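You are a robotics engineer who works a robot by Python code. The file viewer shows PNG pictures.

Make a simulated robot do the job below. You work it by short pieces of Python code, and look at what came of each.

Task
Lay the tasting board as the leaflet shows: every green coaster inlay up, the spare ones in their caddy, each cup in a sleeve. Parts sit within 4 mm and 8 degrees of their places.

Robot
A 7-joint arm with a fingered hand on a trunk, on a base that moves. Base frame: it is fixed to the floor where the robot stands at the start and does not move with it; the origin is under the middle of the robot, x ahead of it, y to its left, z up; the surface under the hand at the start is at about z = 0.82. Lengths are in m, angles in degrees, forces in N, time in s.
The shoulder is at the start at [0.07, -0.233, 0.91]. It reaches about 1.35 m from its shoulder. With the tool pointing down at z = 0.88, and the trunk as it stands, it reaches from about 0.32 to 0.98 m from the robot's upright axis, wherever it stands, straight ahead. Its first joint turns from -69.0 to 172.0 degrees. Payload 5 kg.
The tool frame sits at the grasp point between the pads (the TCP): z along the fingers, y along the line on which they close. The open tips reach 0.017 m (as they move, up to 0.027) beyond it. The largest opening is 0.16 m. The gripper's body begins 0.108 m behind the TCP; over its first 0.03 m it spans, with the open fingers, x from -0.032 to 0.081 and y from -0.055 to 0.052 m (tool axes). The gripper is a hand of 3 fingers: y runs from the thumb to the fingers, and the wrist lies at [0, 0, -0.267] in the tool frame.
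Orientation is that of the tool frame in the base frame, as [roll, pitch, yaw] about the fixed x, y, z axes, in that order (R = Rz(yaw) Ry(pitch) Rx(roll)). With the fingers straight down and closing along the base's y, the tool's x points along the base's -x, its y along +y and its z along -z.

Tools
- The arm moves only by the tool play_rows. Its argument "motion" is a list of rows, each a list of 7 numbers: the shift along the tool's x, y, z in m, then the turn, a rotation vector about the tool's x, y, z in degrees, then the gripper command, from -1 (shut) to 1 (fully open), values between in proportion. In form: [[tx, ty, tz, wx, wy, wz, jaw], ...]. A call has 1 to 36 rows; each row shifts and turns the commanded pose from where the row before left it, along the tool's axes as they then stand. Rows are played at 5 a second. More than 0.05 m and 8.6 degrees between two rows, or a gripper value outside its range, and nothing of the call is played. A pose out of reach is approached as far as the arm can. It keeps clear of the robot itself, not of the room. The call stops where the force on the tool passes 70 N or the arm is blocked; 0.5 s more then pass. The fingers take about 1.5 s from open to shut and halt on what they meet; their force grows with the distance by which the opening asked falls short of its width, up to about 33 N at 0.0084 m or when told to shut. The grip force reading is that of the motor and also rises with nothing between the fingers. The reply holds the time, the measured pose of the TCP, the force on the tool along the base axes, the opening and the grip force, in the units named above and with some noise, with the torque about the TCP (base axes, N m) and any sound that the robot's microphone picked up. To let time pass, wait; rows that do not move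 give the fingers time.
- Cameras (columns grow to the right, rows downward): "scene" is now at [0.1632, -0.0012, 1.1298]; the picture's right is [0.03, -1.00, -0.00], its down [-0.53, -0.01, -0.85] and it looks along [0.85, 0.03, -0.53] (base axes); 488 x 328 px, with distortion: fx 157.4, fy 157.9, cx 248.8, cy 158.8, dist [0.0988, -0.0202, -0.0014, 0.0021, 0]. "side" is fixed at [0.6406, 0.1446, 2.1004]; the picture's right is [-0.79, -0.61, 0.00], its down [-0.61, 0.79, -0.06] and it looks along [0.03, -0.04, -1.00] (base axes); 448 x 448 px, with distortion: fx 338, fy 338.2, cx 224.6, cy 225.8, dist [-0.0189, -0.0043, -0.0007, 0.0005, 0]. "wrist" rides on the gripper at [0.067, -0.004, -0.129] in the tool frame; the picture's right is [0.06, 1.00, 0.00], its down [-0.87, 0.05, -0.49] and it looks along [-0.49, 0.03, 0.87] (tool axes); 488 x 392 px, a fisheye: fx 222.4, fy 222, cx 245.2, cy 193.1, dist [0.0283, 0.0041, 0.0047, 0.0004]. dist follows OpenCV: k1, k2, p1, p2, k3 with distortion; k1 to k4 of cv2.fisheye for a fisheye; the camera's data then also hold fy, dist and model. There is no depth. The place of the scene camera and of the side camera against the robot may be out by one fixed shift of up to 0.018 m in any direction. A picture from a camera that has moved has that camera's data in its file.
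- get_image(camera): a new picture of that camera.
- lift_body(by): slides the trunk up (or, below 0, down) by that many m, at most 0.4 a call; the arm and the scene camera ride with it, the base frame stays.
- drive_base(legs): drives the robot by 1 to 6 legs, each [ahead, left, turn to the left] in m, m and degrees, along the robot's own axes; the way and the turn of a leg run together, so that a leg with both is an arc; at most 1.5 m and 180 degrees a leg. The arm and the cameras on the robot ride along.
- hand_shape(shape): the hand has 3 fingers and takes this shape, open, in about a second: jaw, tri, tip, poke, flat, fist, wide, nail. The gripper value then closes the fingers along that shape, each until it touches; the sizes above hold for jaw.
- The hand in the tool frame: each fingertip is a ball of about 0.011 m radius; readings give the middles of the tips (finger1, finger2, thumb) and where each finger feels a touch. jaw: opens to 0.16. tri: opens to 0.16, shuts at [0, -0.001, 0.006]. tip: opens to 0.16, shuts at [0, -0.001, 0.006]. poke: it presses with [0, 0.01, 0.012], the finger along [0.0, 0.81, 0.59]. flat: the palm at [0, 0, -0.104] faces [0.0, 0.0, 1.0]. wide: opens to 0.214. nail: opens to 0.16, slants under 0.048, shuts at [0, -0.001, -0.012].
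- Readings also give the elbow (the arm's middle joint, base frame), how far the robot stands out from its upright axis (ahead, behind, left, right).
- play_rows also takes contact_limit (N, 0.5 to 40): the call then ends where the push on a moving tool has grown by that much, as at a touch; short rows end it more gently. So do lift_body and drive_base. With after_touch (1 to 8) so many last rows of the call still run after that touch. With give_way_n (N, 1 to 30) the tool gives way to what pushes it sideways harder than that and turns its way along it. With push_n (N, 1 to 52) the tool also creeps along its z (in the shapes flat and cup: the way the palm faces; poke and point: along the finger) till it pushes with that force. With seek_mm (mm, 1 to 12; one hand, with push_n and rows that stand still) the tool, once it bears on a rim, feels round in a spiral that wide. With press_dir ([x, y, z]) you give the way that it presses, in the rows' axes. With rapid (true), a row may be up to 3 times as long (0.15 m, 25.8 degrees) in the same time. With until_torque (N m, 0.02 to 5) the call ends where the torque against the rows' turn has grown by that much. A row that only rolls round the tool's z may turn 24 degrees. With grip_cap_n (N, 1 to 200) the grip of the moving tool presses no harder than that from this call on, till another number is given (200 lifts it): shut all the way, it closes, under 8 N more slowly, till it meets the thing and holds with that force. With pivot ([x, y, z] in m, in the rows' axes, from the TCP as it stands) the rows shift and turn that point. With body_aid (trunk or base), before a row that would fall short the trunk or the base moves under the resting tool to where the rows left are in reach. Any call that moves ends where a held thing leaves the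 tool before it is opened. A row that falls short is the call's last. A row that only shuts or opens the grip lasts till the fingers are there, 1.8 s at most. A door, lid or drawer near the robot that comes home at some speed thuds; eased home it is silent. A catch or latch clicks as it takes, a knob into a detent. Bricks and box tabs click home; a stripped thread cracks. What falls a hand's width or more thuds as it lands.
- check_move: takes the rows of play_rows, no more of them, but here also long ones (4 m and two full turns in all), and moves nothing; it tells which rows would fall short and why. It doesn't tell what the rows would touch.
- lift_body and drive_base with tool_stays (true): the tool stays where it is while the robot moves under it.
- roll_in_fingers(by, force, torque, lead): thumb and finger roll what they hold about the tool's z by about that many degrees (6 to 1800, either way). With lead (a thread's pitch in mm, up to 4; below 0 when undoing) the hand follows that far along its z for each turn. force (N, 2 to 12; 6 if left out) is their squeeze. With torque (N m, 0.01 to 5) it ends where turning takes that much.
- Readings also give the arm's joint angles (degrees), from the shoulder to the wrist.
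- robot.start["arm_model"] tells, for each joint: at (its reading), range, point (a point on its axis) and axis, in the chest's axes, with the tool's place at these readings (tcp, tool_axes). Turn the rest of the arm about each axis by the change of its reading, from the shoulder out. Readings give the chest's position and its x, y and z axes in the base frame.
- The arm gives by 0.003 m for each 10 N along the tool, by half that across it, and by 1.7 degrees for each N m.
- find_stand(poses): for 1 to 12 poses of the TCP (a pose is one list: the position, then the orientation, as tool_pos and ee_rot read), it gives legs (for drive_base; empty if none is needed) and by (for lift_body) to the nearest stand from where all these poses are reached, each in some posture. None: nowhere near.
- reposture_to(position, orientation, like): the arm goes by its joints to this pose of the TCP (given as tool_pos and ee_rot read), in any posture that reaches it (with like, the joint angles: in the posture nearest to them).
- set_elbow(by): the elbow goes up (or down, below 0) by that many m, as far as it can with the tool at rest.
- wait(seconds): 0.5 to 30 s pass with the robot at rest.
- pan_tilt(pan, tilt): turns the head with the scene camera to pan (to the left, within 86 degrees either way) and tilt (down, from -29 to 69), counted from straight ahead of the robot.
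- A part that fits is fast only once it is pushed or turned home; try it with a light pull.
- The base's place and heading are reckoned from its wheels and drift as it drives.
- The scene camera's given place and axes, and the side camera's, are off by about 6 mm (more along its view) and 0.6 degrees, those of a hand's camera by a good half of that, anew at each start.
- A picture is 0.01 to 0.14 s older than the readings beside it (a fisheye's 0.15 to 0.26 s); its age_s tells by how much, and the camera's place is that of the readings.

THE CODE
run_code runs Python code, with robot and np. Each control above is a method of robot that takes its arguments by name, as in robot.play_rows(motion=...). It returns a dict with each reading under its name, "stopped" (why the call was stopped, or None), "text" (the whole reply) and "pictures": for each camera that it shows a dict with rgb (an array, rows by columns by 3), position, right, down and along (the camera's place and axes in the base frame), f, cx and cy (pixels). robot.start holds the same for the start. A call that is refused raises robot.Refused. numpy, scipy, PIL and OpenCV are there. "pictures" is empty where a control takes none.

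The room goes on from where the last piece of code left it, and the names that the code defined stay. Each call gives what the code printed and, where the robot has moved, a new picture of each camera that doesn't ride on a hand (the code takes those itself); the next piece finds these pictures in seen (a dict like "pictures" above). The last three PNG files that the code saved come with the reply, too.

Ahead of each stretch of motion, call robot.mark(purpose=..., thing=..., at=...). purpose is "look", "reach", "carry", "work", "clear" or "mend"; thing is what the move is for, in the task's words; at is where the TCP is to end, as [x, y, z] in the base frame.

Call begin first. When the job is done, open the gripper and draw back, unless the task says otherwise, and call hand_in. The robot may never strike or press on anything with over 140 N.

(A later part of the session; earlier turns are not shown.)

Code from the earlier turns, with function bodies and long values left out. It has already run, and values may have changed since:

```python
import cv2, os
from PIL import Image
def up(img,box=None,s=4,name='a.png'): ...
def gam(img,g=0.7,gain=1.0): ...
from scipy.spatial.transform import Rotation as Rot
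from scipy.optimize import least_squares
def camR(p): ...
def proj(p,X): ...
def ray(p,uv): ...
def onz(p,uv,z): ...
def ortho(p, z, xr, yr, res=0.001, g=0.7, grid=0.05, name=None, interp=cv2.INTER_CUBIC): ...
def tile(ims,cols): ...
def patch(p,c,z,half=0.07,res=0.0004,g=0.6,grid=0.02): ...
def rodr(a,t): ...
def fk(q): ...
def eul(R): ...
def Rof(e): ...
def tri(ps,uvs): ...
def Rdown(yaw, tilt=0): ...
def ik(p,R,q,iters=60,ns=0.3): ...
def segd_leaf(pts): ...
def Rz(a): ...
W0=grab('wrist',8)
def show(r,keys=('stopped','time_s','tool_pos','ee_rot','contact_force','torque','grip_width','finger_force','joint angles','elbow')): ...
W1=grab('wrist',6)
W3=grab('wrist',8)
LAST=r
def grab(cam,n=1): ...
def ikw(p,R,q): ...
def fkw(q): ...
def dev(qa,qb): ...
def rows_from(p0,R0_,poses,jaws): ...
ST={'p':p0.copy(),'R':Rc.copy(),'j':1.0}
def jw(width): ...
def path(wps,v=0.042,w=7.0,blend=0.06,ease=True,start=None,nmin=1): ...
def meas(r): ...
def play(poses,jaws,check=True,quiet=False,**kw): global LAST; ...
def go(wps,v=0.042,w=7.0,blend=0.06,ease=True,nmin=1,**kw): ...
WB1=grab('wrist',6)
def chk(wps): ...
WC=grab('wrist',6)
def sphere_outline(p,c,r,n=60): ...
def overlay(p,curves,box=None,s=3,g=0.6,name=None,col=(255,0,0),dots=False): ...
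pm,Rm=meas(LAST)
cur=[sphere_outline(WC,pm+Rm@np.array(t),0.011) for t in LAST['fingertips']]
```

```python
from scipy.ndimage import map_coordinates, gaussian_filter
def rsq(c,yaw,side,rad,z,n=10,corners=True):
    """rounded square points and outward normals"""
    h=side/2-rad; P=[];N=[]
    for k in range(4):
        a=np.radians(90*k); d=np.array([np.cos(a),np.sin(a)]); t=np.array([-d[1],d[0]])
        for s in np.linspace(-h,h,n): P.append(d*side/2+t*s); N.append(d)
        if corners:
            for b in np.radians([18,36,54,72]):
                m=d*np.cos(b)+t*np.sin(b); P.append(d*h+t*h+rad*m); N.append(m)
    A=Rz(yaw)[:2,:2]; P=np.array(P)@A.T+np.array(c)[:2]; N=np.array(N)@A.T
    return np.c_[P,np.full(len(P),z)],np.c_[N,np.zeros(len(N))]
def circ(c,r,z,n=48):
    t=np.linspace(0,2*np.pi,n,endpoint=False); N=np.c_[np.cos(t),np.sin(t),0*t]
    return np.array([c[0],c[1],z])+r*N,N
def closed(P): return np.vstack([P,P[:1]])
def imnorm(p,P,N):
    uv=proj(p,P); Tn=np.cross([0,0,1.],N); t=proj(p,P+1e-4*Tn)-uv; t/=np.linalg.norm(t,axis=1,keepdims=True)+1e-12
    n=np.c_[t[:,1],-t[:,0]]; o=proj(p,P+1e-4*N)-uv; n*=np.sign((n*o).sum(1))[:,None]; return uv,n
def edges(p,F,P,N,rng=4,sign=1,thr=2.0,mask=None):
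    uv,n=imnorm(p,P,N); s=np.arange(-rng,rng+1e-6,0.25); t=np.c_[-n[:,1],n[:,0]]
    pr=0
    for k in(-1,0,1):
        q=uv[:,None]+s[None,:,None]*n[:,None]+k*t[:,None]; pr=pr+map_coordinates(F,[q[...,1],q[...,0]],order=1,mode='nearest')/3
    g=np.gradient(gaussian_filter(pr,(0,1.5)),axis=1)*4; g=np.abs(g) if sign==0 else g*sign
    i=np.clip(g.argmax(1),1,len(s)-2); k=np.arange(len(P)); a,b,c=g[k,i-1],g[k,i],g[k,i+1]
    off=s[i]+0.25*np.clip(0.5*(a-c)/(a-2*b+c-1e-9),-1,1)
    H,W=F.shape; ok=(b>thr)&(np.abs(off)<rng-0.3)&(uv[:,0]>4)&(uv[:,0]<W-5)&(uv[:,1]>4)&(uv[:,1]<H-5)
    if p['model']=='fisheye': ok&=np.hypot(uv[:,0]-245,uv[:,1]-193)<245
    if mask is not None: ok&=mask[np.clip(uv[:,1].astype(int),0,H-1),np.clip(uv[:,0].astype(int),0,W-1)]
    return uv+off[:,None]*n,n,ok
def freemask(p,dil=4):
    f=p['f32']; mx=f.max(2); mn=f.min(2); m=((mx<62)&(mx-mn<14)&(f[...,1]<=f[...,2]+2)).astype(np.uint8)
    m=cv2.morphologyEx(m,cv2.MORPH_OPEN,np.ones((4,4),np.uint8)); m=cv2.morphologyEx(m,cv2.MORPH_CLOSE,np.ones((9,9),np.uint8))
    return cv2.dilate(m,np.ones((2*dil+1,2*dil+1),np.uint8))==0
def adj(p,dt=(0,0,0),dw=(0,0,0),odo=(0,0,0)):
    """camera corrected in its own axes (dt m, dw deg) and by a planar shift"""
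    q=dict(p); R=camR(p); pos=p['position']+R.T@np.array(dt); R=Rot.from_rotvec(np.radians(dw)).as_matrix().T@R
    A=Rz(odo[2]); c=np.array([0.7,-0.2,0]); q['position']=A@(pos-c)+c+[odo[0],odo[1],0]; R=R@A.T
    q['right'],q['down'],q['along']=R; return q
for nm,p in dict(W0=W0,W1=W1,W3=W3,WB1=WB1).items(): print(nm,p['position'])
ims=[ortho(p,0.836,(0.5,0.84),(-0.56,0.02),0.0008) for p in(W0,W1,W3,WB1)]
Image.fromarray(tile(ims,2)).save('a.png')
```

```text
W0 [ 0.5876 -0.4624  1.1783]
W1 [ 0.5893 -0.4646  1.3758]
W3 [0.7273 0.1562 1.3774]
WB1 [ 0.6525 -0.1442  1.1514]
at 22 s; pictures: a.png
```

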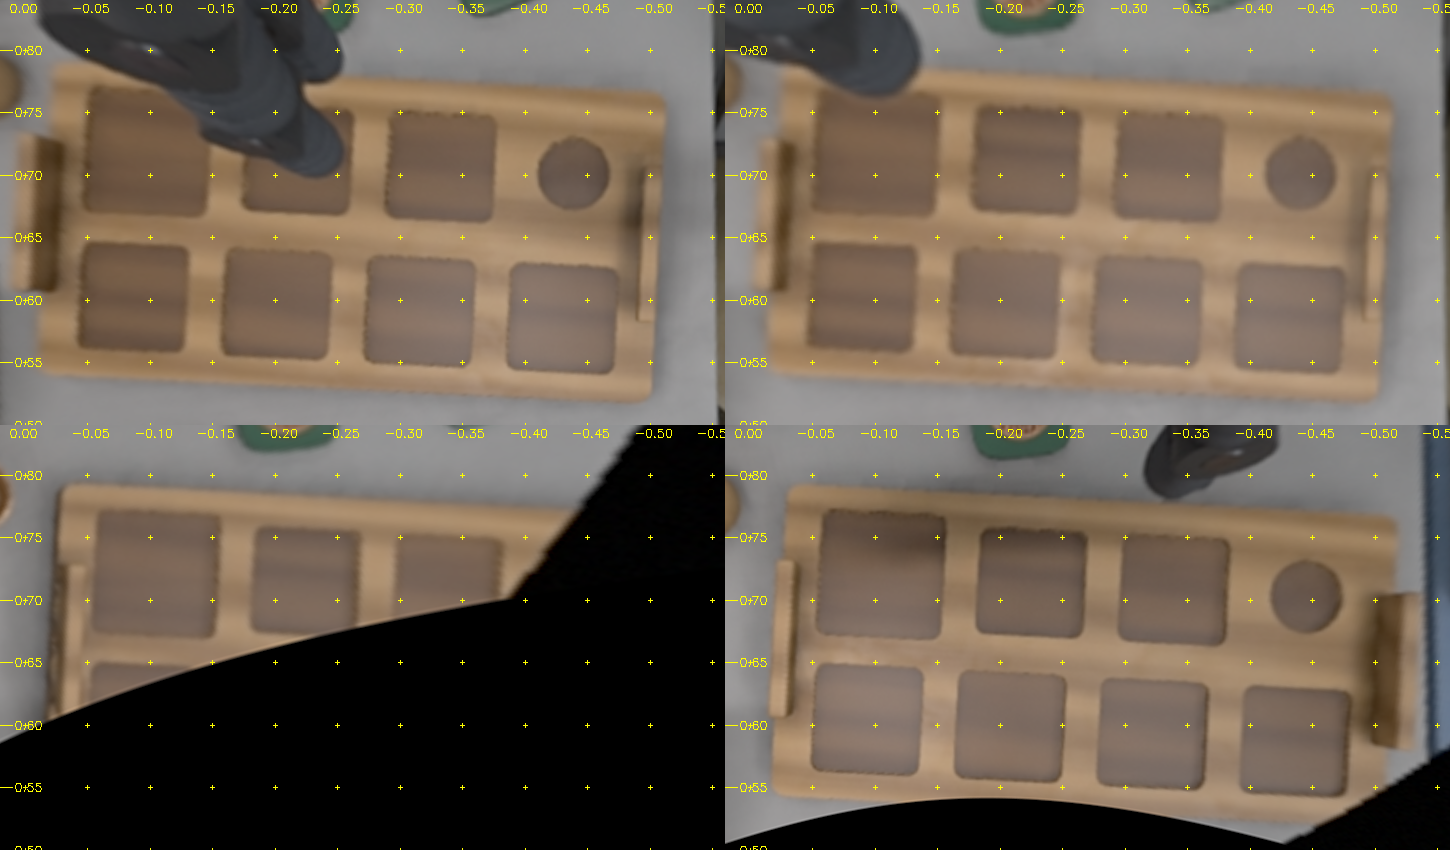

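```python
PN=['f1','f2','f3','f4','cad','b2','b3','rnd']
pk0=np.array([[0.605,-0.093,0.087],[0.599,-0.208,0.087],[0.593,-0.322,0.087],[0.587,-0.436,0.087],[0.720,-0.105,0.099],[0.714,-0.224,0.087],[0.708,-0.338,0.087],[0.703,-0.445,0.057]])
def pocket_model(x,i):
    c=x[12+3*i:15+3*i]
    return circ(c,c[2]/2,x[1],24) if i==7 else rsq(c,x[0],c[2],x[2],x[1],8,corners=False)
def featB(p): f=np.log(p['f32']+5); return 100*(f[...,0]+0.3*f[...,1]-0.6*f[...,2])
def fit_board(views,x0,iters=3,verbose=True):
    x=x0.copy()
    for it in range(iters):
        obs=[]
        for k,(p,old,sel) in enumerate(views):
            pa=adj(p,x[3:6],x[6:9],x[9:12] if old else (0,0,0)); F=featB(p); m=freemask(p,6)
            for i in sel:
                P,N=pocket_model(x,i); e,n,ok=edges(pa,F,P,N,4 if it==0 else 2.5,1,1.5,m); obs.append((k,i,e,n,ok))
        def res(xx):
            out=[]; pas=[adj(adj(p,xx[36+6*k:39+6*k],xx[39+6*k:42+6*k]),xx[3:6],xx[6:9],xx[9:12] if old else (0,0,0)) for k,(p,old,sel) in enumerate(views)]
            for k,i,e,n,ok in obs:
                P,N=pocket_model(xx,i); out.append((((proj(pas[k],P)-e)*n).sum(1))[ok]/0.6)
            pri=[xx[3:6]/0.0025,xx[6:9]/0.3,xx[9:11]/0.008,xx[11:12]/0.6,(xx[2:3]-0.008)/0.0001]
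            for k in range(len(views)): pri+=[xx[36+6*k:39+6*k]/0.0005,xx[39+6*k:42+6*k]/0.1]
            return np.concatenate(out+pri)
        s=least_squares(res,x,loss='soft_l1',x_scale='jac'); x=s.x
    cov=np.linalg.inv(s.jac.T@s.jac); sd=np.sqrt(np.diag(cov))
    if verbose:
        print('yaw,z',x[:2],sd[:2],'\ndt',x[3:6],sd[3:6],'dw',x[6:9],sd[6:9],'odo',x[9:12],'rms',np.sqrt(np.mean(s.fun**2))*0.6,len(s.fun)); print(x[12:36].reshape(8,3)); print(x[36:].reshape(-1,6))
    return x
views=[(W0,True,range(8)),(W1,True,range(8)),(W3,False,[4,5]),(WB1,False,range(8))]
x0=np.r_[-2.9,0.836,0.008,np.zeros(6),-0.002,-0.005,0,pk0.ravel(),np.zeros(6*len(views))]
XB=fit_board(views,x0)
overlay(adj(WB1,XB[3:6],XB[6:9]),[closed(pocket_model(XB,i)[0]) for i in range(8)],(30,0,350,190),4.5,name='a.png');
```

```text
yaw,z [-3.1164  0.8384] [0.2818 0.003 ] 
dt [ 0.0013 -0.001  -0.0005] [0.0027 0.0025 0.0025] dw [-0.0227 -0.1154  0.0613] [0.1262 0.1529 0.2057] odo [ 0.0019 -0.0033 -0.0601] rms 0.2203699907915346 792
[[ 0.6045 -0.0928  0.0853]
 [ 0.5987 -0.2061  0.0855]
 [ 0.5925 -0.3193  0.0857]
 [ 0.5863 -0.4325  0.0854]
 [ 0.7193 -0.1041  0.0993]
 [ 0.7128 -0.2233  0.0846]
 [ 0.7073 -0.3366  0.0855]
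 [ 0.7013 -0.4418  0.0564]]
[[-0.0002  0.      0.     -0.014  -0.0481 -0.0254]
 [ 0.0002  0.     -0.0002  0.0012  0.0996  0.0499]
 [-0.0001 -0.0001 -0.0001  0.0605 -0.0408 -0.002 ]
 [ 0.0001 -0.      0.0002 -0.0457 -0.0014 -0.0115]]
at 22 s; pictures: a.png
```

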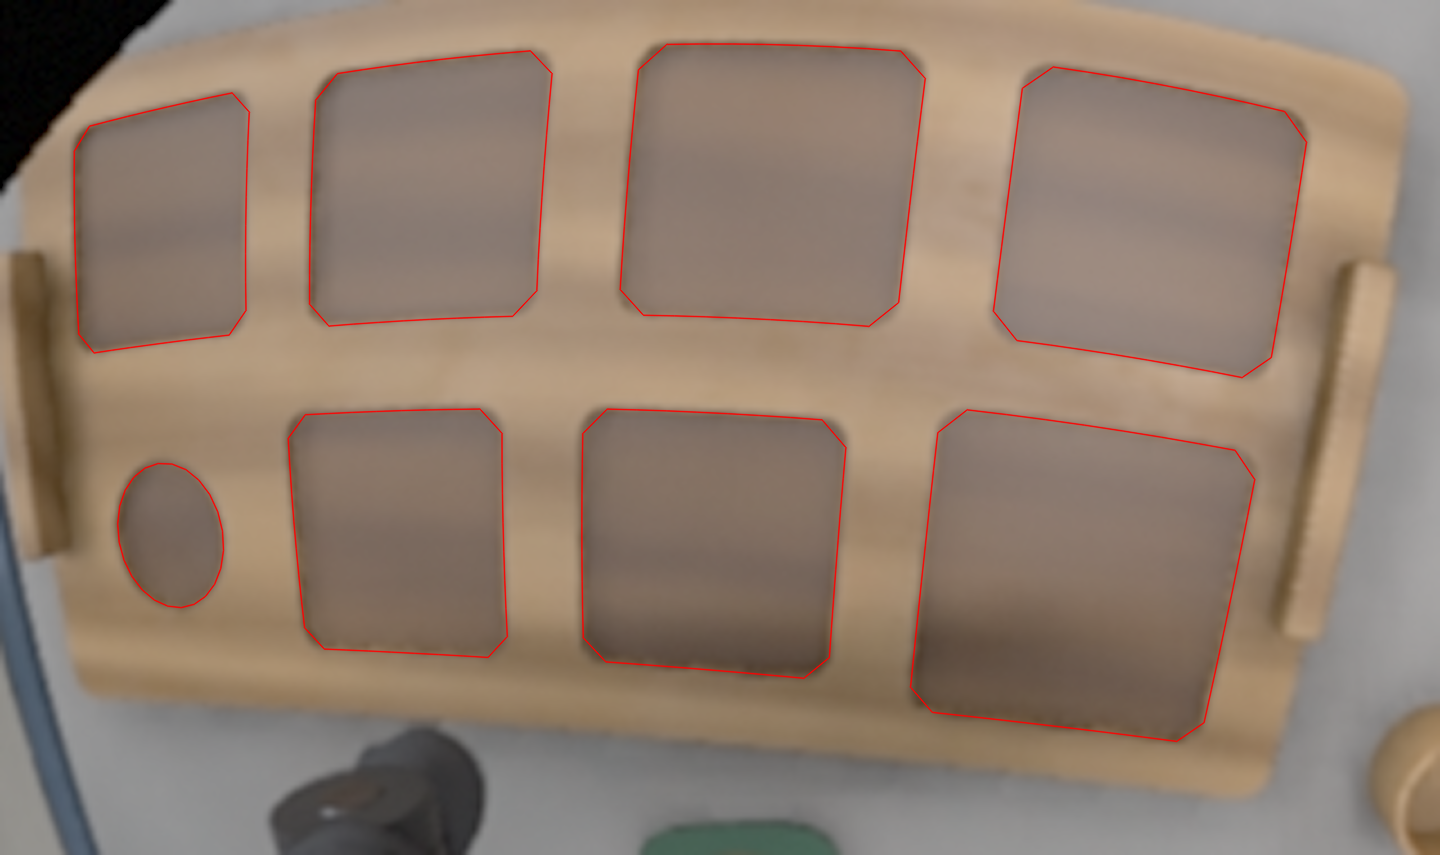

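```python
CAL={'dt':XB[3:6].copy(),'dw':XB[6:9].copy()}
def cal(p): return adj(p,CAL['dt'],CAL['dw'])
def featG(p): f=np.log(p['f32']+5); return 100*(f[...,1]-f[...,0])
def featL(p): return 100*np.log(p['f32'].mean(2)+5)
def fit(model,x0,views,feat,sign,free,rngs=(5,3,2),thr=1.0,usemask=True,pri=None):
    """model(x)->P,N ; views: calibrated pictures"""
    x=np.array(x0,float); free=list(free)
    Fs=[feat(p) for p in views]; Ms=[freemask(p) if usemask else None for p in views]
    for rg in rngs:
        P,N=model(x); obs=[edges(p,F,P,N,rg,sign,thr,m) for p,F,m in zip(views,Fs,Ms)]
        def res(y):
            xx=x.copy(); xx[free]=y; P,N=model(xx)
            return np.concatenate([(((proj(p,P)-e)*n).sum(1))[ok] for p,(e,n,ok) in zip(views,obs)])
        s=least_squares(res,x[free],loss='cauchy',f_scale=0.5,x_scale='jac'); x[free]=s.x
    return x,(round(float(np.median(np.abs(s.fun))),2),len(s.fun))
def caddy_top(x):
    P,N=rsq(x[:2],x[2],x[3],x[4],x[5],16); L=(P[:,:2]-x[:2])@Rz(x[2])[:2,:2]
    keep=np.ones(len(P),bool).reshape(4,20); keep[:,4:12]=False; keep=keep.ravel(); return P[keep],N[keep]
featC=lambda p: featL(p)-1.5*featG(p)
xc,q=fit(caddy_top,[0.771,0.175,45,0.0935,0.008,0.855],[cal(WC)],featC,1,range(5),usemask=False); print(xc,q)
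def caddy_floor(x):
    P,N=rsq(x[:2],x[2],x[3],x[4],x[5],16); keep=np.zeros((4,20),bool); keep[:,6:10]=True; keep=keep.ravel(); return P[keep],N[keep]
xf,q=fit(caddy_floor,[*xc[:5],0.823],[cal(WC)],featC,1,[0,1,3],usemask=False); print(xf,q)
c1=[caddy_top(xc)[0],caddy_floor(xf)[0]]
Image.fromarray(tile([overlay(cal(WC),c1,(160,70,310,210),5,dots=True),overlay(cal(WB1),c1,(375,135,450,205),10,dots=True)],2)).save('a.png')
```

```text
[ 0.7689  0.176  45.175   0.0887  0.009   0.855 ] (0.15, 48)
[ 0.7693  0.1761 45.175   0.0967  0.009   0.823 ] (0.06, 16)
at 22 s; pictures: a.png
```

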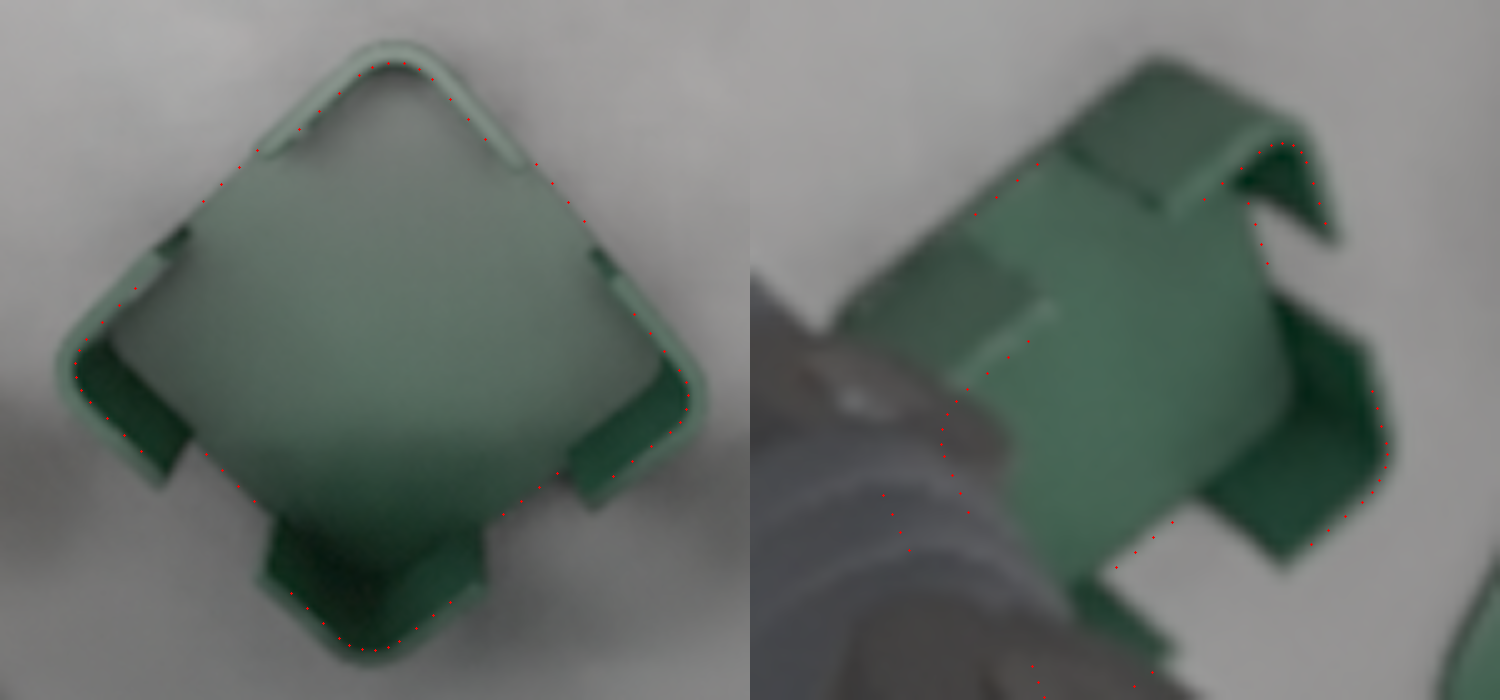

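```python
def sync():
    ST['p'],ST['R']=meas(LAST)
def grip(j,cap=None,n=1,**kw):
    if cap is not None: kw['grip_cap_n']=cap
    return play([(ST['p'],ST['R'])]*n,[j]*n,check=False,**kw)
def info(r): print([ (k,v) for k,v in r.items() if k in('fingertips',) or 'touch' in k or 'sound' in k or 'heard' in k or 'feel' in k or 'mean' in k])
sync()
r=go([([0.769,0.173,0.89],Rdown(0.2),jw(0.138)),([0.769,0.173,0.847],)],v=0.025)
r=grip(-1,10); print(r['text'])
WH=grab('wrist',4); up(gam(WH['f32'],0.6),None,3,'a.png');
```

```text
t24.2 stop: None pos [0.7665 0.1733 0.8454] dp(mm) [-2.5  0.3 -1.6] dR [-0.3 -0.1 -0. ] F [0.0, -1.0, -0.1] w 0.1351 gf 0.0 q [ 61  63 -86 102 -71 -18  60]
t25.6 stop: None pos [0.7666 0.1746 0.846 ] dp(mm) [-2.4  1.6 -1. ] dR [-0.3 -0.1 -0. ] F [-0.3, -0.2, 0.4] w 0.1157 gf 9.9 q [ 61  63 -86 102 -71 -18  60]
time_s: 25.6
tool_pos: [0.7666, 0.1746, 0.846]
ee_rot: [-179.7, 0.1, -179.8]
contact_force: [-0.3, -0.2, 0.4]
mean force: [-0.05, -0.19, 0.22]
torque: [-0.01, 0.06, -0.01]
grip_width: 0.1157
finger_force: 9.9
shape: jaw
fingertips: [[0.0155, 0.0653, 0.006], [-0.0157, 0.0675, 0.007], [0.0001, -0.073, 0.0043]]
touch: [[0.0087, 0.0596, 0.005], [-0.0088, 0.0612, 0.0073], [0.002, -0.0644, 0.0015]]
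joint angles: [61.0, 63.2, -85.5, 102.3, -71.4, -17.5, 60.3]
elbow: [0.5897, -0.1878, 1.351]
joints allow a turn about the tool's z of: [110.0, -230.0]
trunk travel left (down, up): [-0.879, 0.061]
robot x, y, heading: [-0.0033, 0.333, 24.4]
stands out: [0.723, 0.28, 0.28, 0.812]
chest position: [0.0053, 0.3268, 1.486]
chest axes: [[0.9091, 0.4165, -0.0035], [-0.4165, 0.9091, 0.0055], [0.0054, -0.0035, 1.0]]
head pan, tilt: [-45.0, 55.0]
at 26 s; pictures: scene, side, a.png
```

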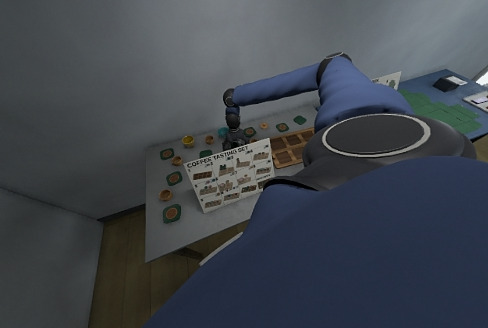

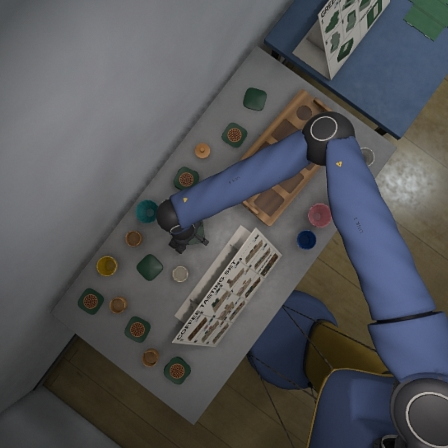

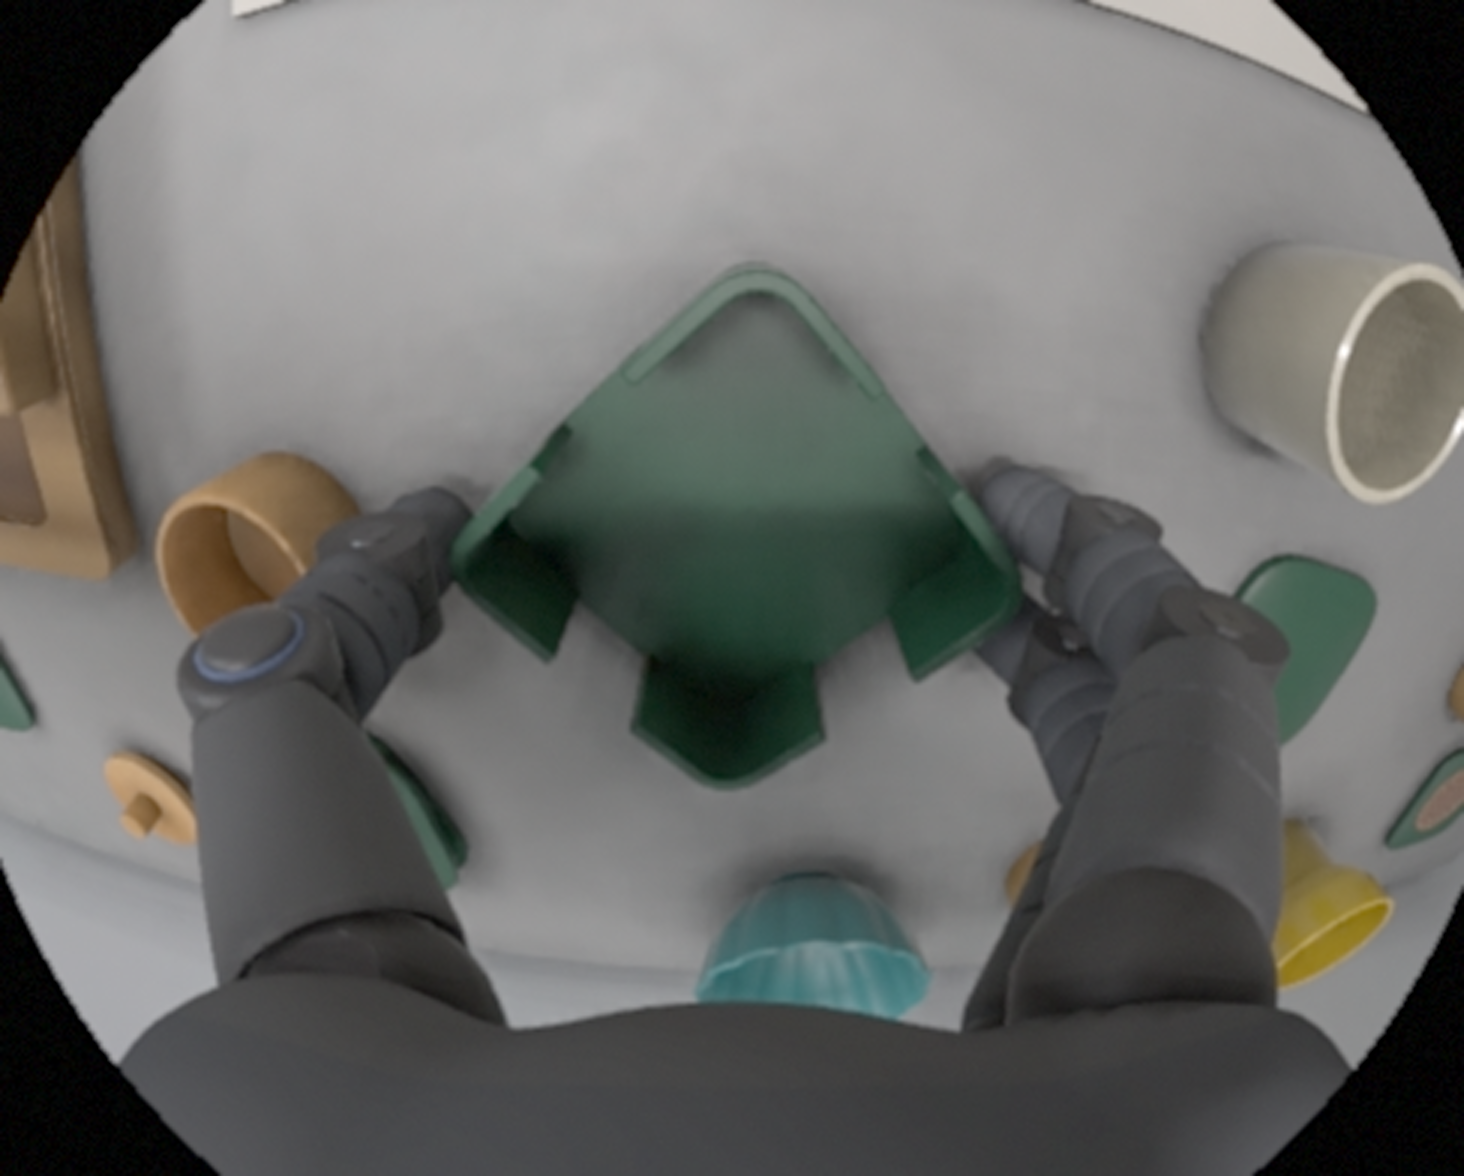

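```python
def wgrab(n=4):
    p=grab('wrist',n); p['tool']=meas(LAST); p['tips']=LAST['fingertips']; return p
WH['tool']=meas(LAST)
xh,q=fit(caddy_top,[0.768,0.175,45.2,0.0887,0.009,0.855],[cal(WH)],featC,1,[0,1,2,3],usemask=False); print(xh,q)
robot.mark(purpose='carry',thing='caddy',at=[0.719,-0.104,0.862])
r=go([([0.767,0.174,0.925],),([0.72,-0.105,0.93],Rdown(-48.1)),([0.7185,-0.105,0.882],)],blend=0.05)
W=wgrab(); up(gam(W['f32'],0.6),None,3,'a.png'); print(r['fingertips'],r.get('touch'))
```

```text
[ 0.7684  0.1754 45.1151  0.089   0.009   0.855 ] (0.25, 48)
t28.6 stop: None pos [ 0.7142 -0.1052  0.8809] dp(mm) [-4.3 -0.2 -1.1] dR [-0.1 -0.1 -0.2] F [0.5, -0.6, -0.1] w 0.1148 gf 10.4 q [ 52  88 -83 106 -60 -10  88]
[[0.0155, 0.0653, 0.006], [-0.0157, 0.0675, 0.007], [0.0001, -0.073, 0.0043]] [[0.0093, 0.06, 0.0059], [-0.0082, 0.0608, 0.0077], [0.0017, -0.0636, 0.0007]]
at 29 s; pictures: scene, side, a.png
```

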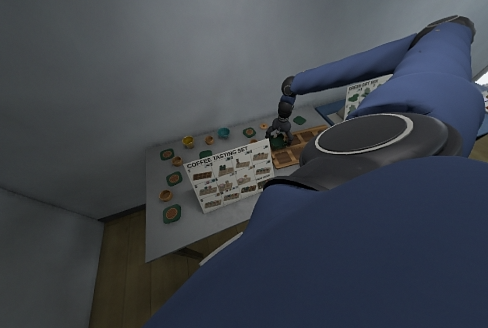

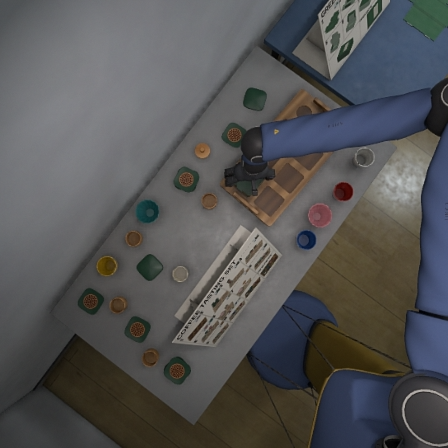

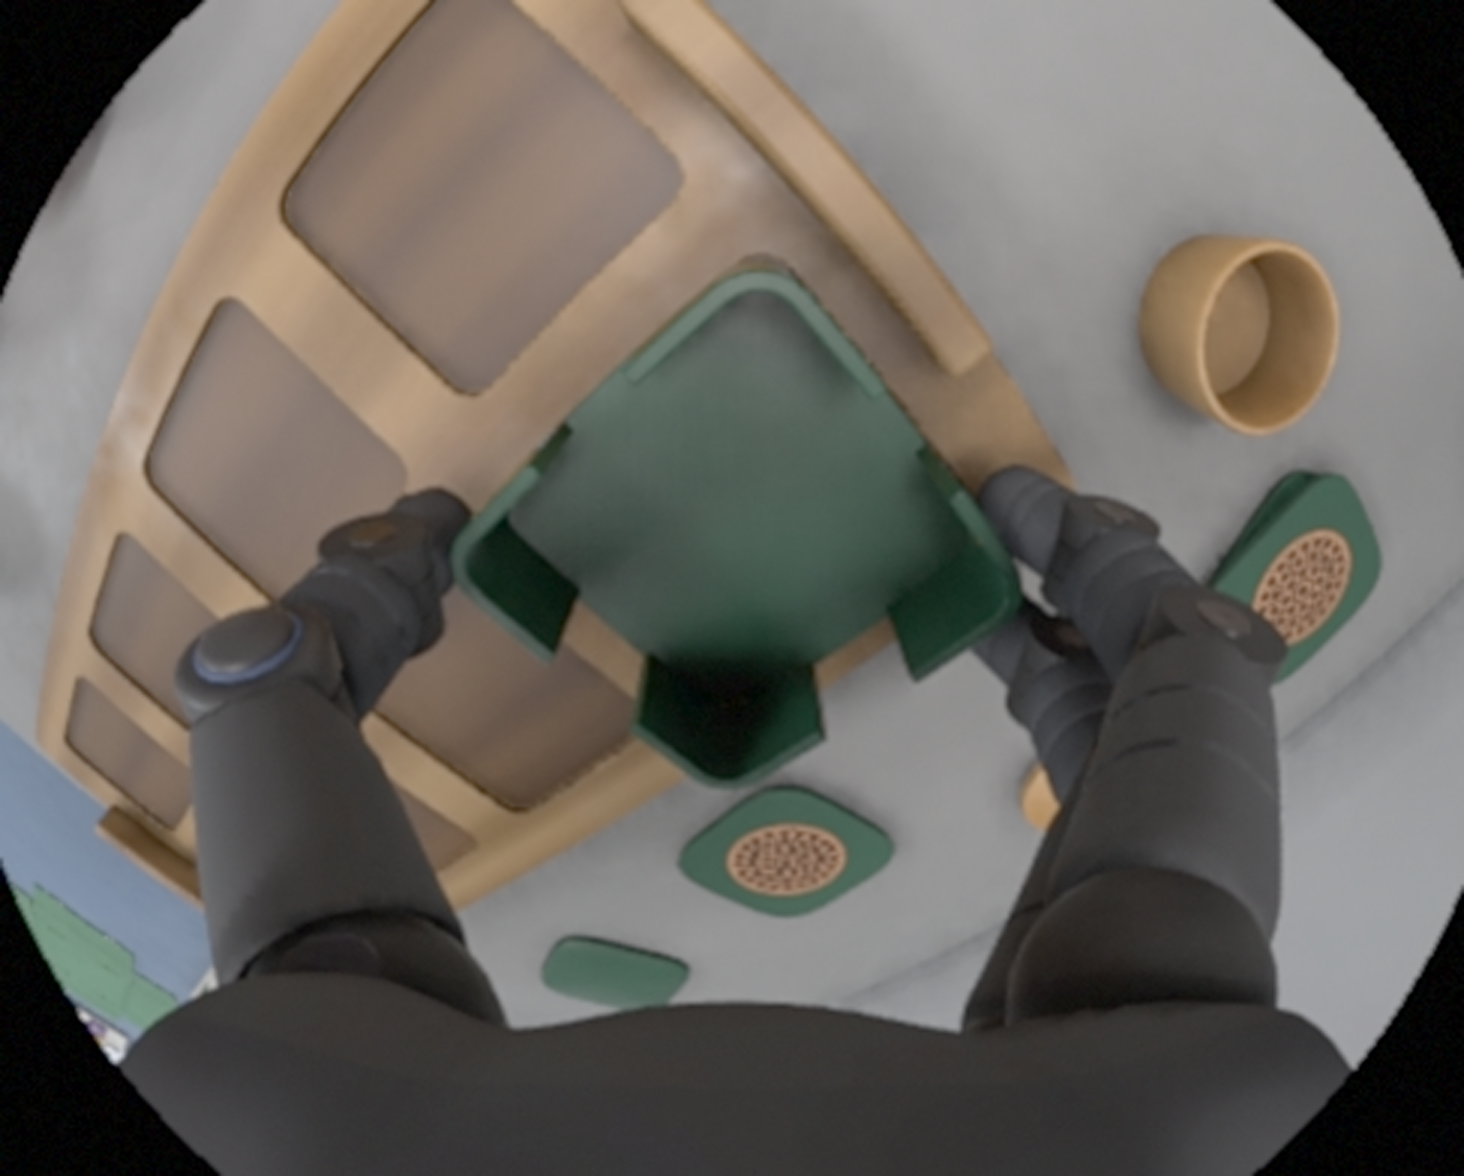

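```python
def woodmask(p):
    f=p['f32']; m=((f[...,0]>f[...,1]*1.02)&(f[...,0]>45)).astype(np.uint8)
    m=cv2.morphologyEx(m,cv2.MORPH_CLOSE,np.ones((3,3),np.uint8))
    return cv2.erode(m,np.ones((9,9),np.uint8))>0
_fm=freemask
def fit_board(views,x0,iters=3,verbose=True):
    x=x0.copy()
    for it in range(iters):
        obs=[]
        for k,(p,old,sel) in enumerate(views):
            pa=adj(adj(p,x[36+6*k:39+6*k],x[39+6*k:42+6*k]),x[3:6],x[6:9],x[9:12] if old else (0,0,0)); F=featB(p); m=woodmask(p)
            for i in sel:
                P,N=pocket_model(x,i); e,n,ok=edges(pa,F,P,N,4 if it==0 else 2.5,1,1.5,m); obs.append((k,i,e,n,ok))
        def res(xx):
            out=[]; pas=[adj(adj(p,xx[36+6*k:39+6*k],xx[39+6*k:42+6*k]),xx[3:6],xx[6:9],xx[9:12] if old else (0,0,0)) for k,(p,old,sel) in enumerate(views)]
            for k,i,e,n,ok in obs:
                P,N=pocket_model(xx,i); out.append((((proj(pas[k],P)-e)*n).sum(1))[ok]/0.6)
            pri=[xx[3:6]/0.0025,xx[6:9]/0.3,xx[9:11]/0.008,xx[11:12]/0.6,(xx[2:3]-0.008)/0.0001]
            for k in range(len(views)): pri+=[xx[36+6*k:39+6*k]/0.0005,xx[39+6*k:42+6*k]/0.1]
            return np.concatenate(out+pri)
        s=least_squares(res,x,loss='soft_l1',x_scale='jac'); x=s.x
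    cov=np.linalg.inv(s.jac.T@s.jac); sd=np.sqrt(np.diag(cov))
    if verbose:
        print('yaw,z',x[:2],sd[:2],'\ndt',x[3:6],sd[3:6],'dw',x[6:9],sd[6:9],'odo',x[9:12],'rms',np.sqrt(np.mean(s.fun**2))*0.6,len(s.fun)); print(x[12:36].reshape(8,3)); print(x[36:].reshape(-1,6))
    return x
WP=W; views.append((WP,False,[0,1,2,5]))
XB=fit_board(views,np.r_[XB,np.zeros(6)]); CAL={'dt':XB[3:6].copy(),'dw':XB[6:9].copy()}
zt=0.855+(0.8809-0.846)
xh,q=fit(caddy_top,[0.716,-0.106,-3.2,0.0887,0.009,zt],[cal(WP)],featC,1,[0,1,2,3],usemask=False); print(xh,q)
xf,q=fit(caddy_floor,[*xh[:3],0.0955,0.009,zt-0.032],[cal(WP)],featC,1,[0,1,3],usemask=False); print(xf,q)
overlay(cal(WP),[closed(pocket_model(XB,i)[0]) for i in range(8)]+[caddy_top(xh)[0]],(20,0,380,300),4,name='a.png');
```

```text
yaw,z [-3.1905  0.8375] [0.253  0.0028] 
dt [ 0.0006 -0.0007 -0.0004] [0.0011 0.0015 0.0023] dw [-0.0687 -0.1935  0.0779] [0.1041 0.1393 0.1905] odo [ 0.0016 -0.0039 -0.1025] rms 0.22035046152027354 873
[[ 0.6053 -0.0937  0.0854]
 [ 0.5992 -0.207   0.0857]
 [ 0.593  -0.3204  0.0858]
 [ 0.5866 -0.4339  0.0856]
 [ 0.7203 -0.1051  0.0995]
 [ 0.7136 -0.2244  0.0849]
 [ 0.7079 -0.338   0.0857]
 [ 0.7017 -0.4434  0.0566]]
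[[-0.0002  0.      0.0001 -0.0118 -0.0432 -0.0234]
 [ 0.0001  0.     -0.0003  0.005   0.1299  0.0595]
 [-0.     -0.0001 -0.0001  0.0514 -0.0227  0.0043]
 [ 0.0001 -0.0001  0.0006 -0.0503  0.0052  0.0171]
 [-0.      0.0001 -0.0002 -0.0016 -0.0447 -0.0451]]
[ 0.7159 -0.1041 -3.6841  0.0884  0.009   0.8899] (0.15, 48)
[ 0.7166 -0.104  -3.6841  0.0967  0.009   0.8579] (0.26, 16)
at 29 s; pictures: a.png
```

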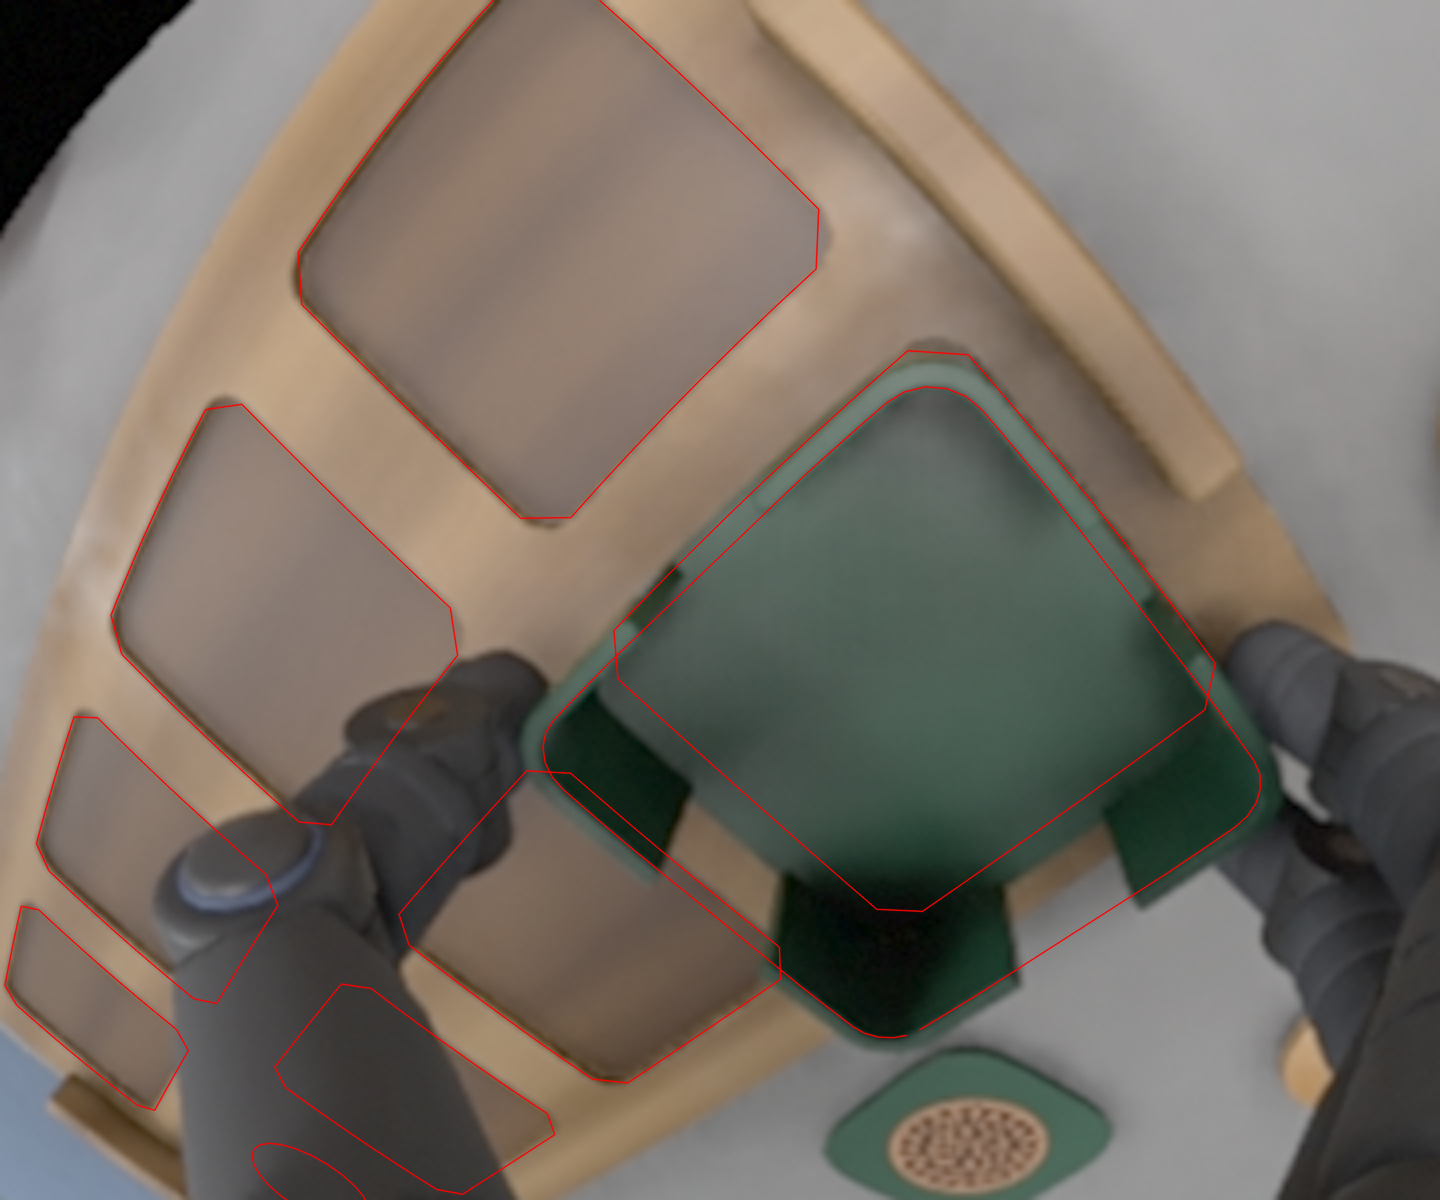

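```python
sync(); p=ST['p'].copy(); Rn=Rdown(-48.3+0.5)
print(eul(ST['R']))
t=p+[0.0041,-0.0011,0]
r=go([(t+[0,0,-0.011],Rn),(t+[0,0,-0.026],)],v=0.004,blend=0.003,ease=False,contact_limit=3)
print(r['text'])
W=wgrab(); pm,Rm=meas(r)
zt=0.855+(pm[2]-0.846)
xh,q=fit(caddy_top,[0.72,-0.105,-3.2,0.0887,0.009,zt],[cal(W)],featC,1,[0,1,2,3],usemask=False); print(xh,q)
overlay(cal(W),[caddy_top(xh)[0]],(120,60,380,290),5,name='a.png',dots=True);
```

```text
[180.    0.1 131.7]
t30.7 stop: stopped in row 7: the force on the tool changed by as much as was asked; the commanded pose now lies on the row's line, as far along as the tool got pos [ 0.7197 -0.1044  0.8612] dp(mm) [1.4 1.9 6.3] dR [-0.1  0.1 -0. ] F [-0.2, -0.6, 0.6] w 0.1144 gf 10.1 q [ 51  87 -83 104 -59 -10  87]
time_s: 30.7
tool_pos: [0.7197, -0.1044, 0.8612]
ee_rot: [-179.9, 0.0, 132.2]
contact_force: [-0.2, -0.6, 0.6]
torque: [-0.04, 0.04, -0.01]
grip_width: 0.1144
finger_force: 10.1
shape: jaw
fingertips: [[0.0155, 0.0653, 0.006], [-0.0157, 0.0675, 0.007], [0.0001, -0.073, 0.0043]]
touch: [[0.0085, 0.0601, 0.0061], [-0.0089, 0.0617, 0.0073], [0.0007, -0.0645, 0.0016]]
joint angles: [50.6, 86.9, -83.3, 103.8, -58.6, -9.7, 86.6]
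elbow: [0.4393, -0.3373, 1.4488]
joints allow a turn about the tool's z of: [80.0, -250.0]
trunk travel left (down, up): [-0.88, 0.06]
robot x, y, heading: [-0.0033, 0.333, 24.4]
stands out: [0.57, 0.28, 0.28, 0.877]
chest position: [0.0038, 0.3225, 1.4901]
chest axes: [[0.9091, 0.4166, -0.0022], [-0.4166, 0.9091, 0.0066], [0.0047, -0.0051, 1.0]]
head pan, tilt: [-45.0, 55.0]
stopped in row 7: the force on the tool changed by as much as was asked; the commanded pose now lies on the row's line, as far along as the tool got
[ 0.7203 -0.1041 -3.2125  0.0874  0.009   0.8702] (0.18, 48)
at 31 s; pictures: scene, side, a.png
```

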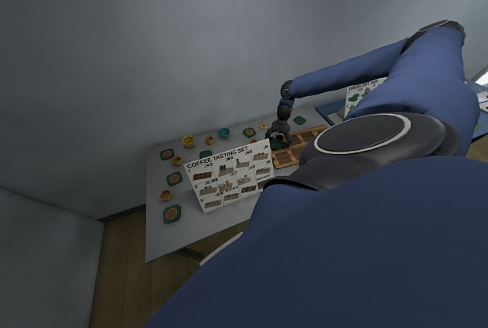

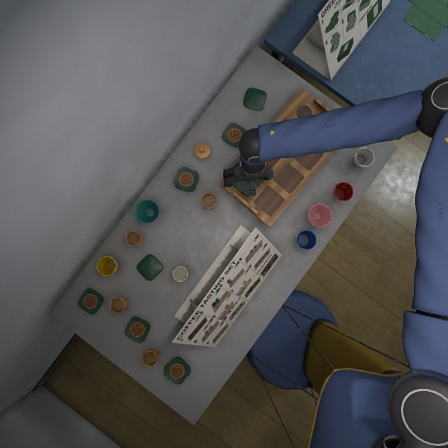

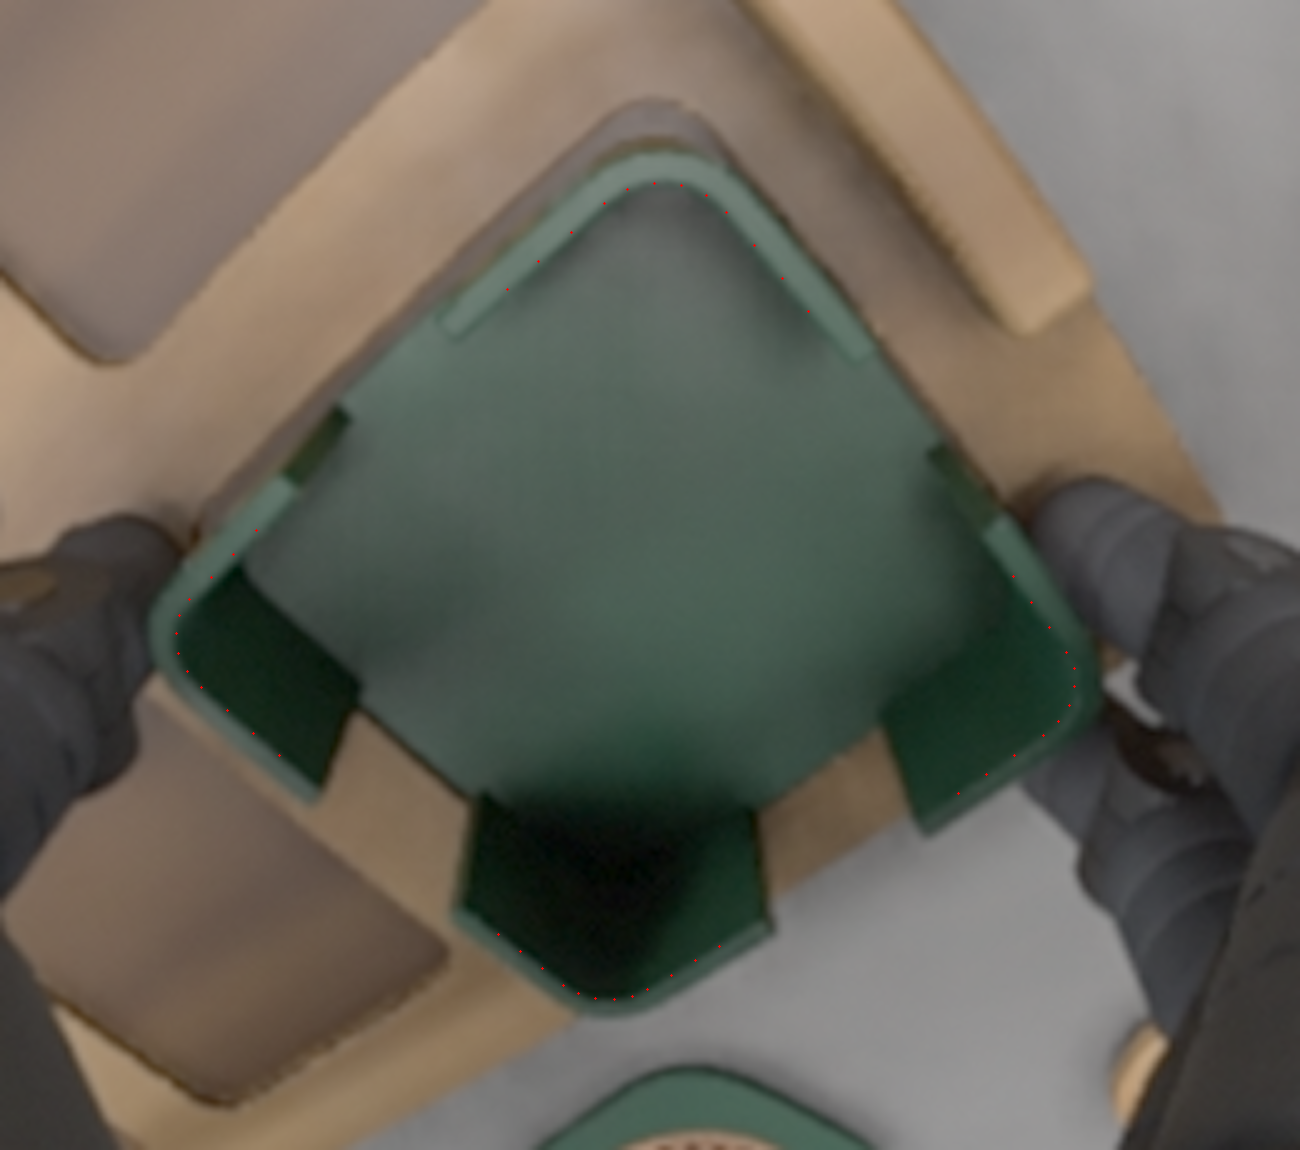

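```python
robot.mark(purpose='clear',thing='caddy',at=[0.72,-0.104,0.91])
r=grip(jw(0.138))
robot.mark(purpose='reach',thing='spare coaster',at=[0.867,-0.219,0.838])
r=go([([0.72,-0.104,0.925],),([0.865,-0.218,0.915],Rdown(2))],blend=0.05)
r=robot.hand_shape(shape='tip'); LAST=r; ST['j']=1.0; print(r['text'])
WF=wgrab(); up(gam(WF['f32'],0.6),None,3,'a.png');
```

```text
t32.1 stop: None pos [ 0.7195 -0.1044  0.8611] dp(mm) [-0.2  0.  -0.1] dR [0. 0. 0.] F [0.8, -0.6, 0.1] w 0.1382 gf 0.1 q [ 51  87 -83 104 -58 -10  86]
t34.7 stop: None pos [ 0.8634 -0.22    0.9145] dp(mm) [-1.6 -2.  -0.5] dR [ 0.2 -0.2  0.2] F [-0.3, -0.1, 0.0] w 0.138 gf 0.1 q [ 55  83 -76  79 -68   0  18]
time_s: 35.6
tool_pos: [0.8635, -0.2197, 0.9144]
ee_rot: [179.9, 0.3, -178.0]
contact_force: [0.0, 0.2, 0.5]
torque: [0.02, 0.0, 0.03]
grip_width: 0.1589
finger_force: 0.1
shape: tip
fingertips: [[0.015, 0.0911, 0.0058], [-0.0148, 0.0916, 0.0063], [0.0, -0.0915, 0.0051]]
joint angles: [55.2, 82.8, -76.3, 79.0, -68.3, -0.5, 18.2]
elbow: [0.4721, -0.3181, 1.4358]
trunk travel left (down, up): [-0.88, 0.06]
robot x, y, heading: [-0.0033, 0.333, 24.4]
stands out: [0.623, 0.28, 0.28, 0.965]
chest position: [0.0057, 0.3232, 1.4901]
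chest axes: [[0.9091, 0.4166, -0.0026], [-0.4165, 0.9091, 0.007], [0.0052, -0.0053, 1.0]]
head pan, tilt: [-45.0, 55.0]
at 36 s; pictures: scene, side, a.png
```

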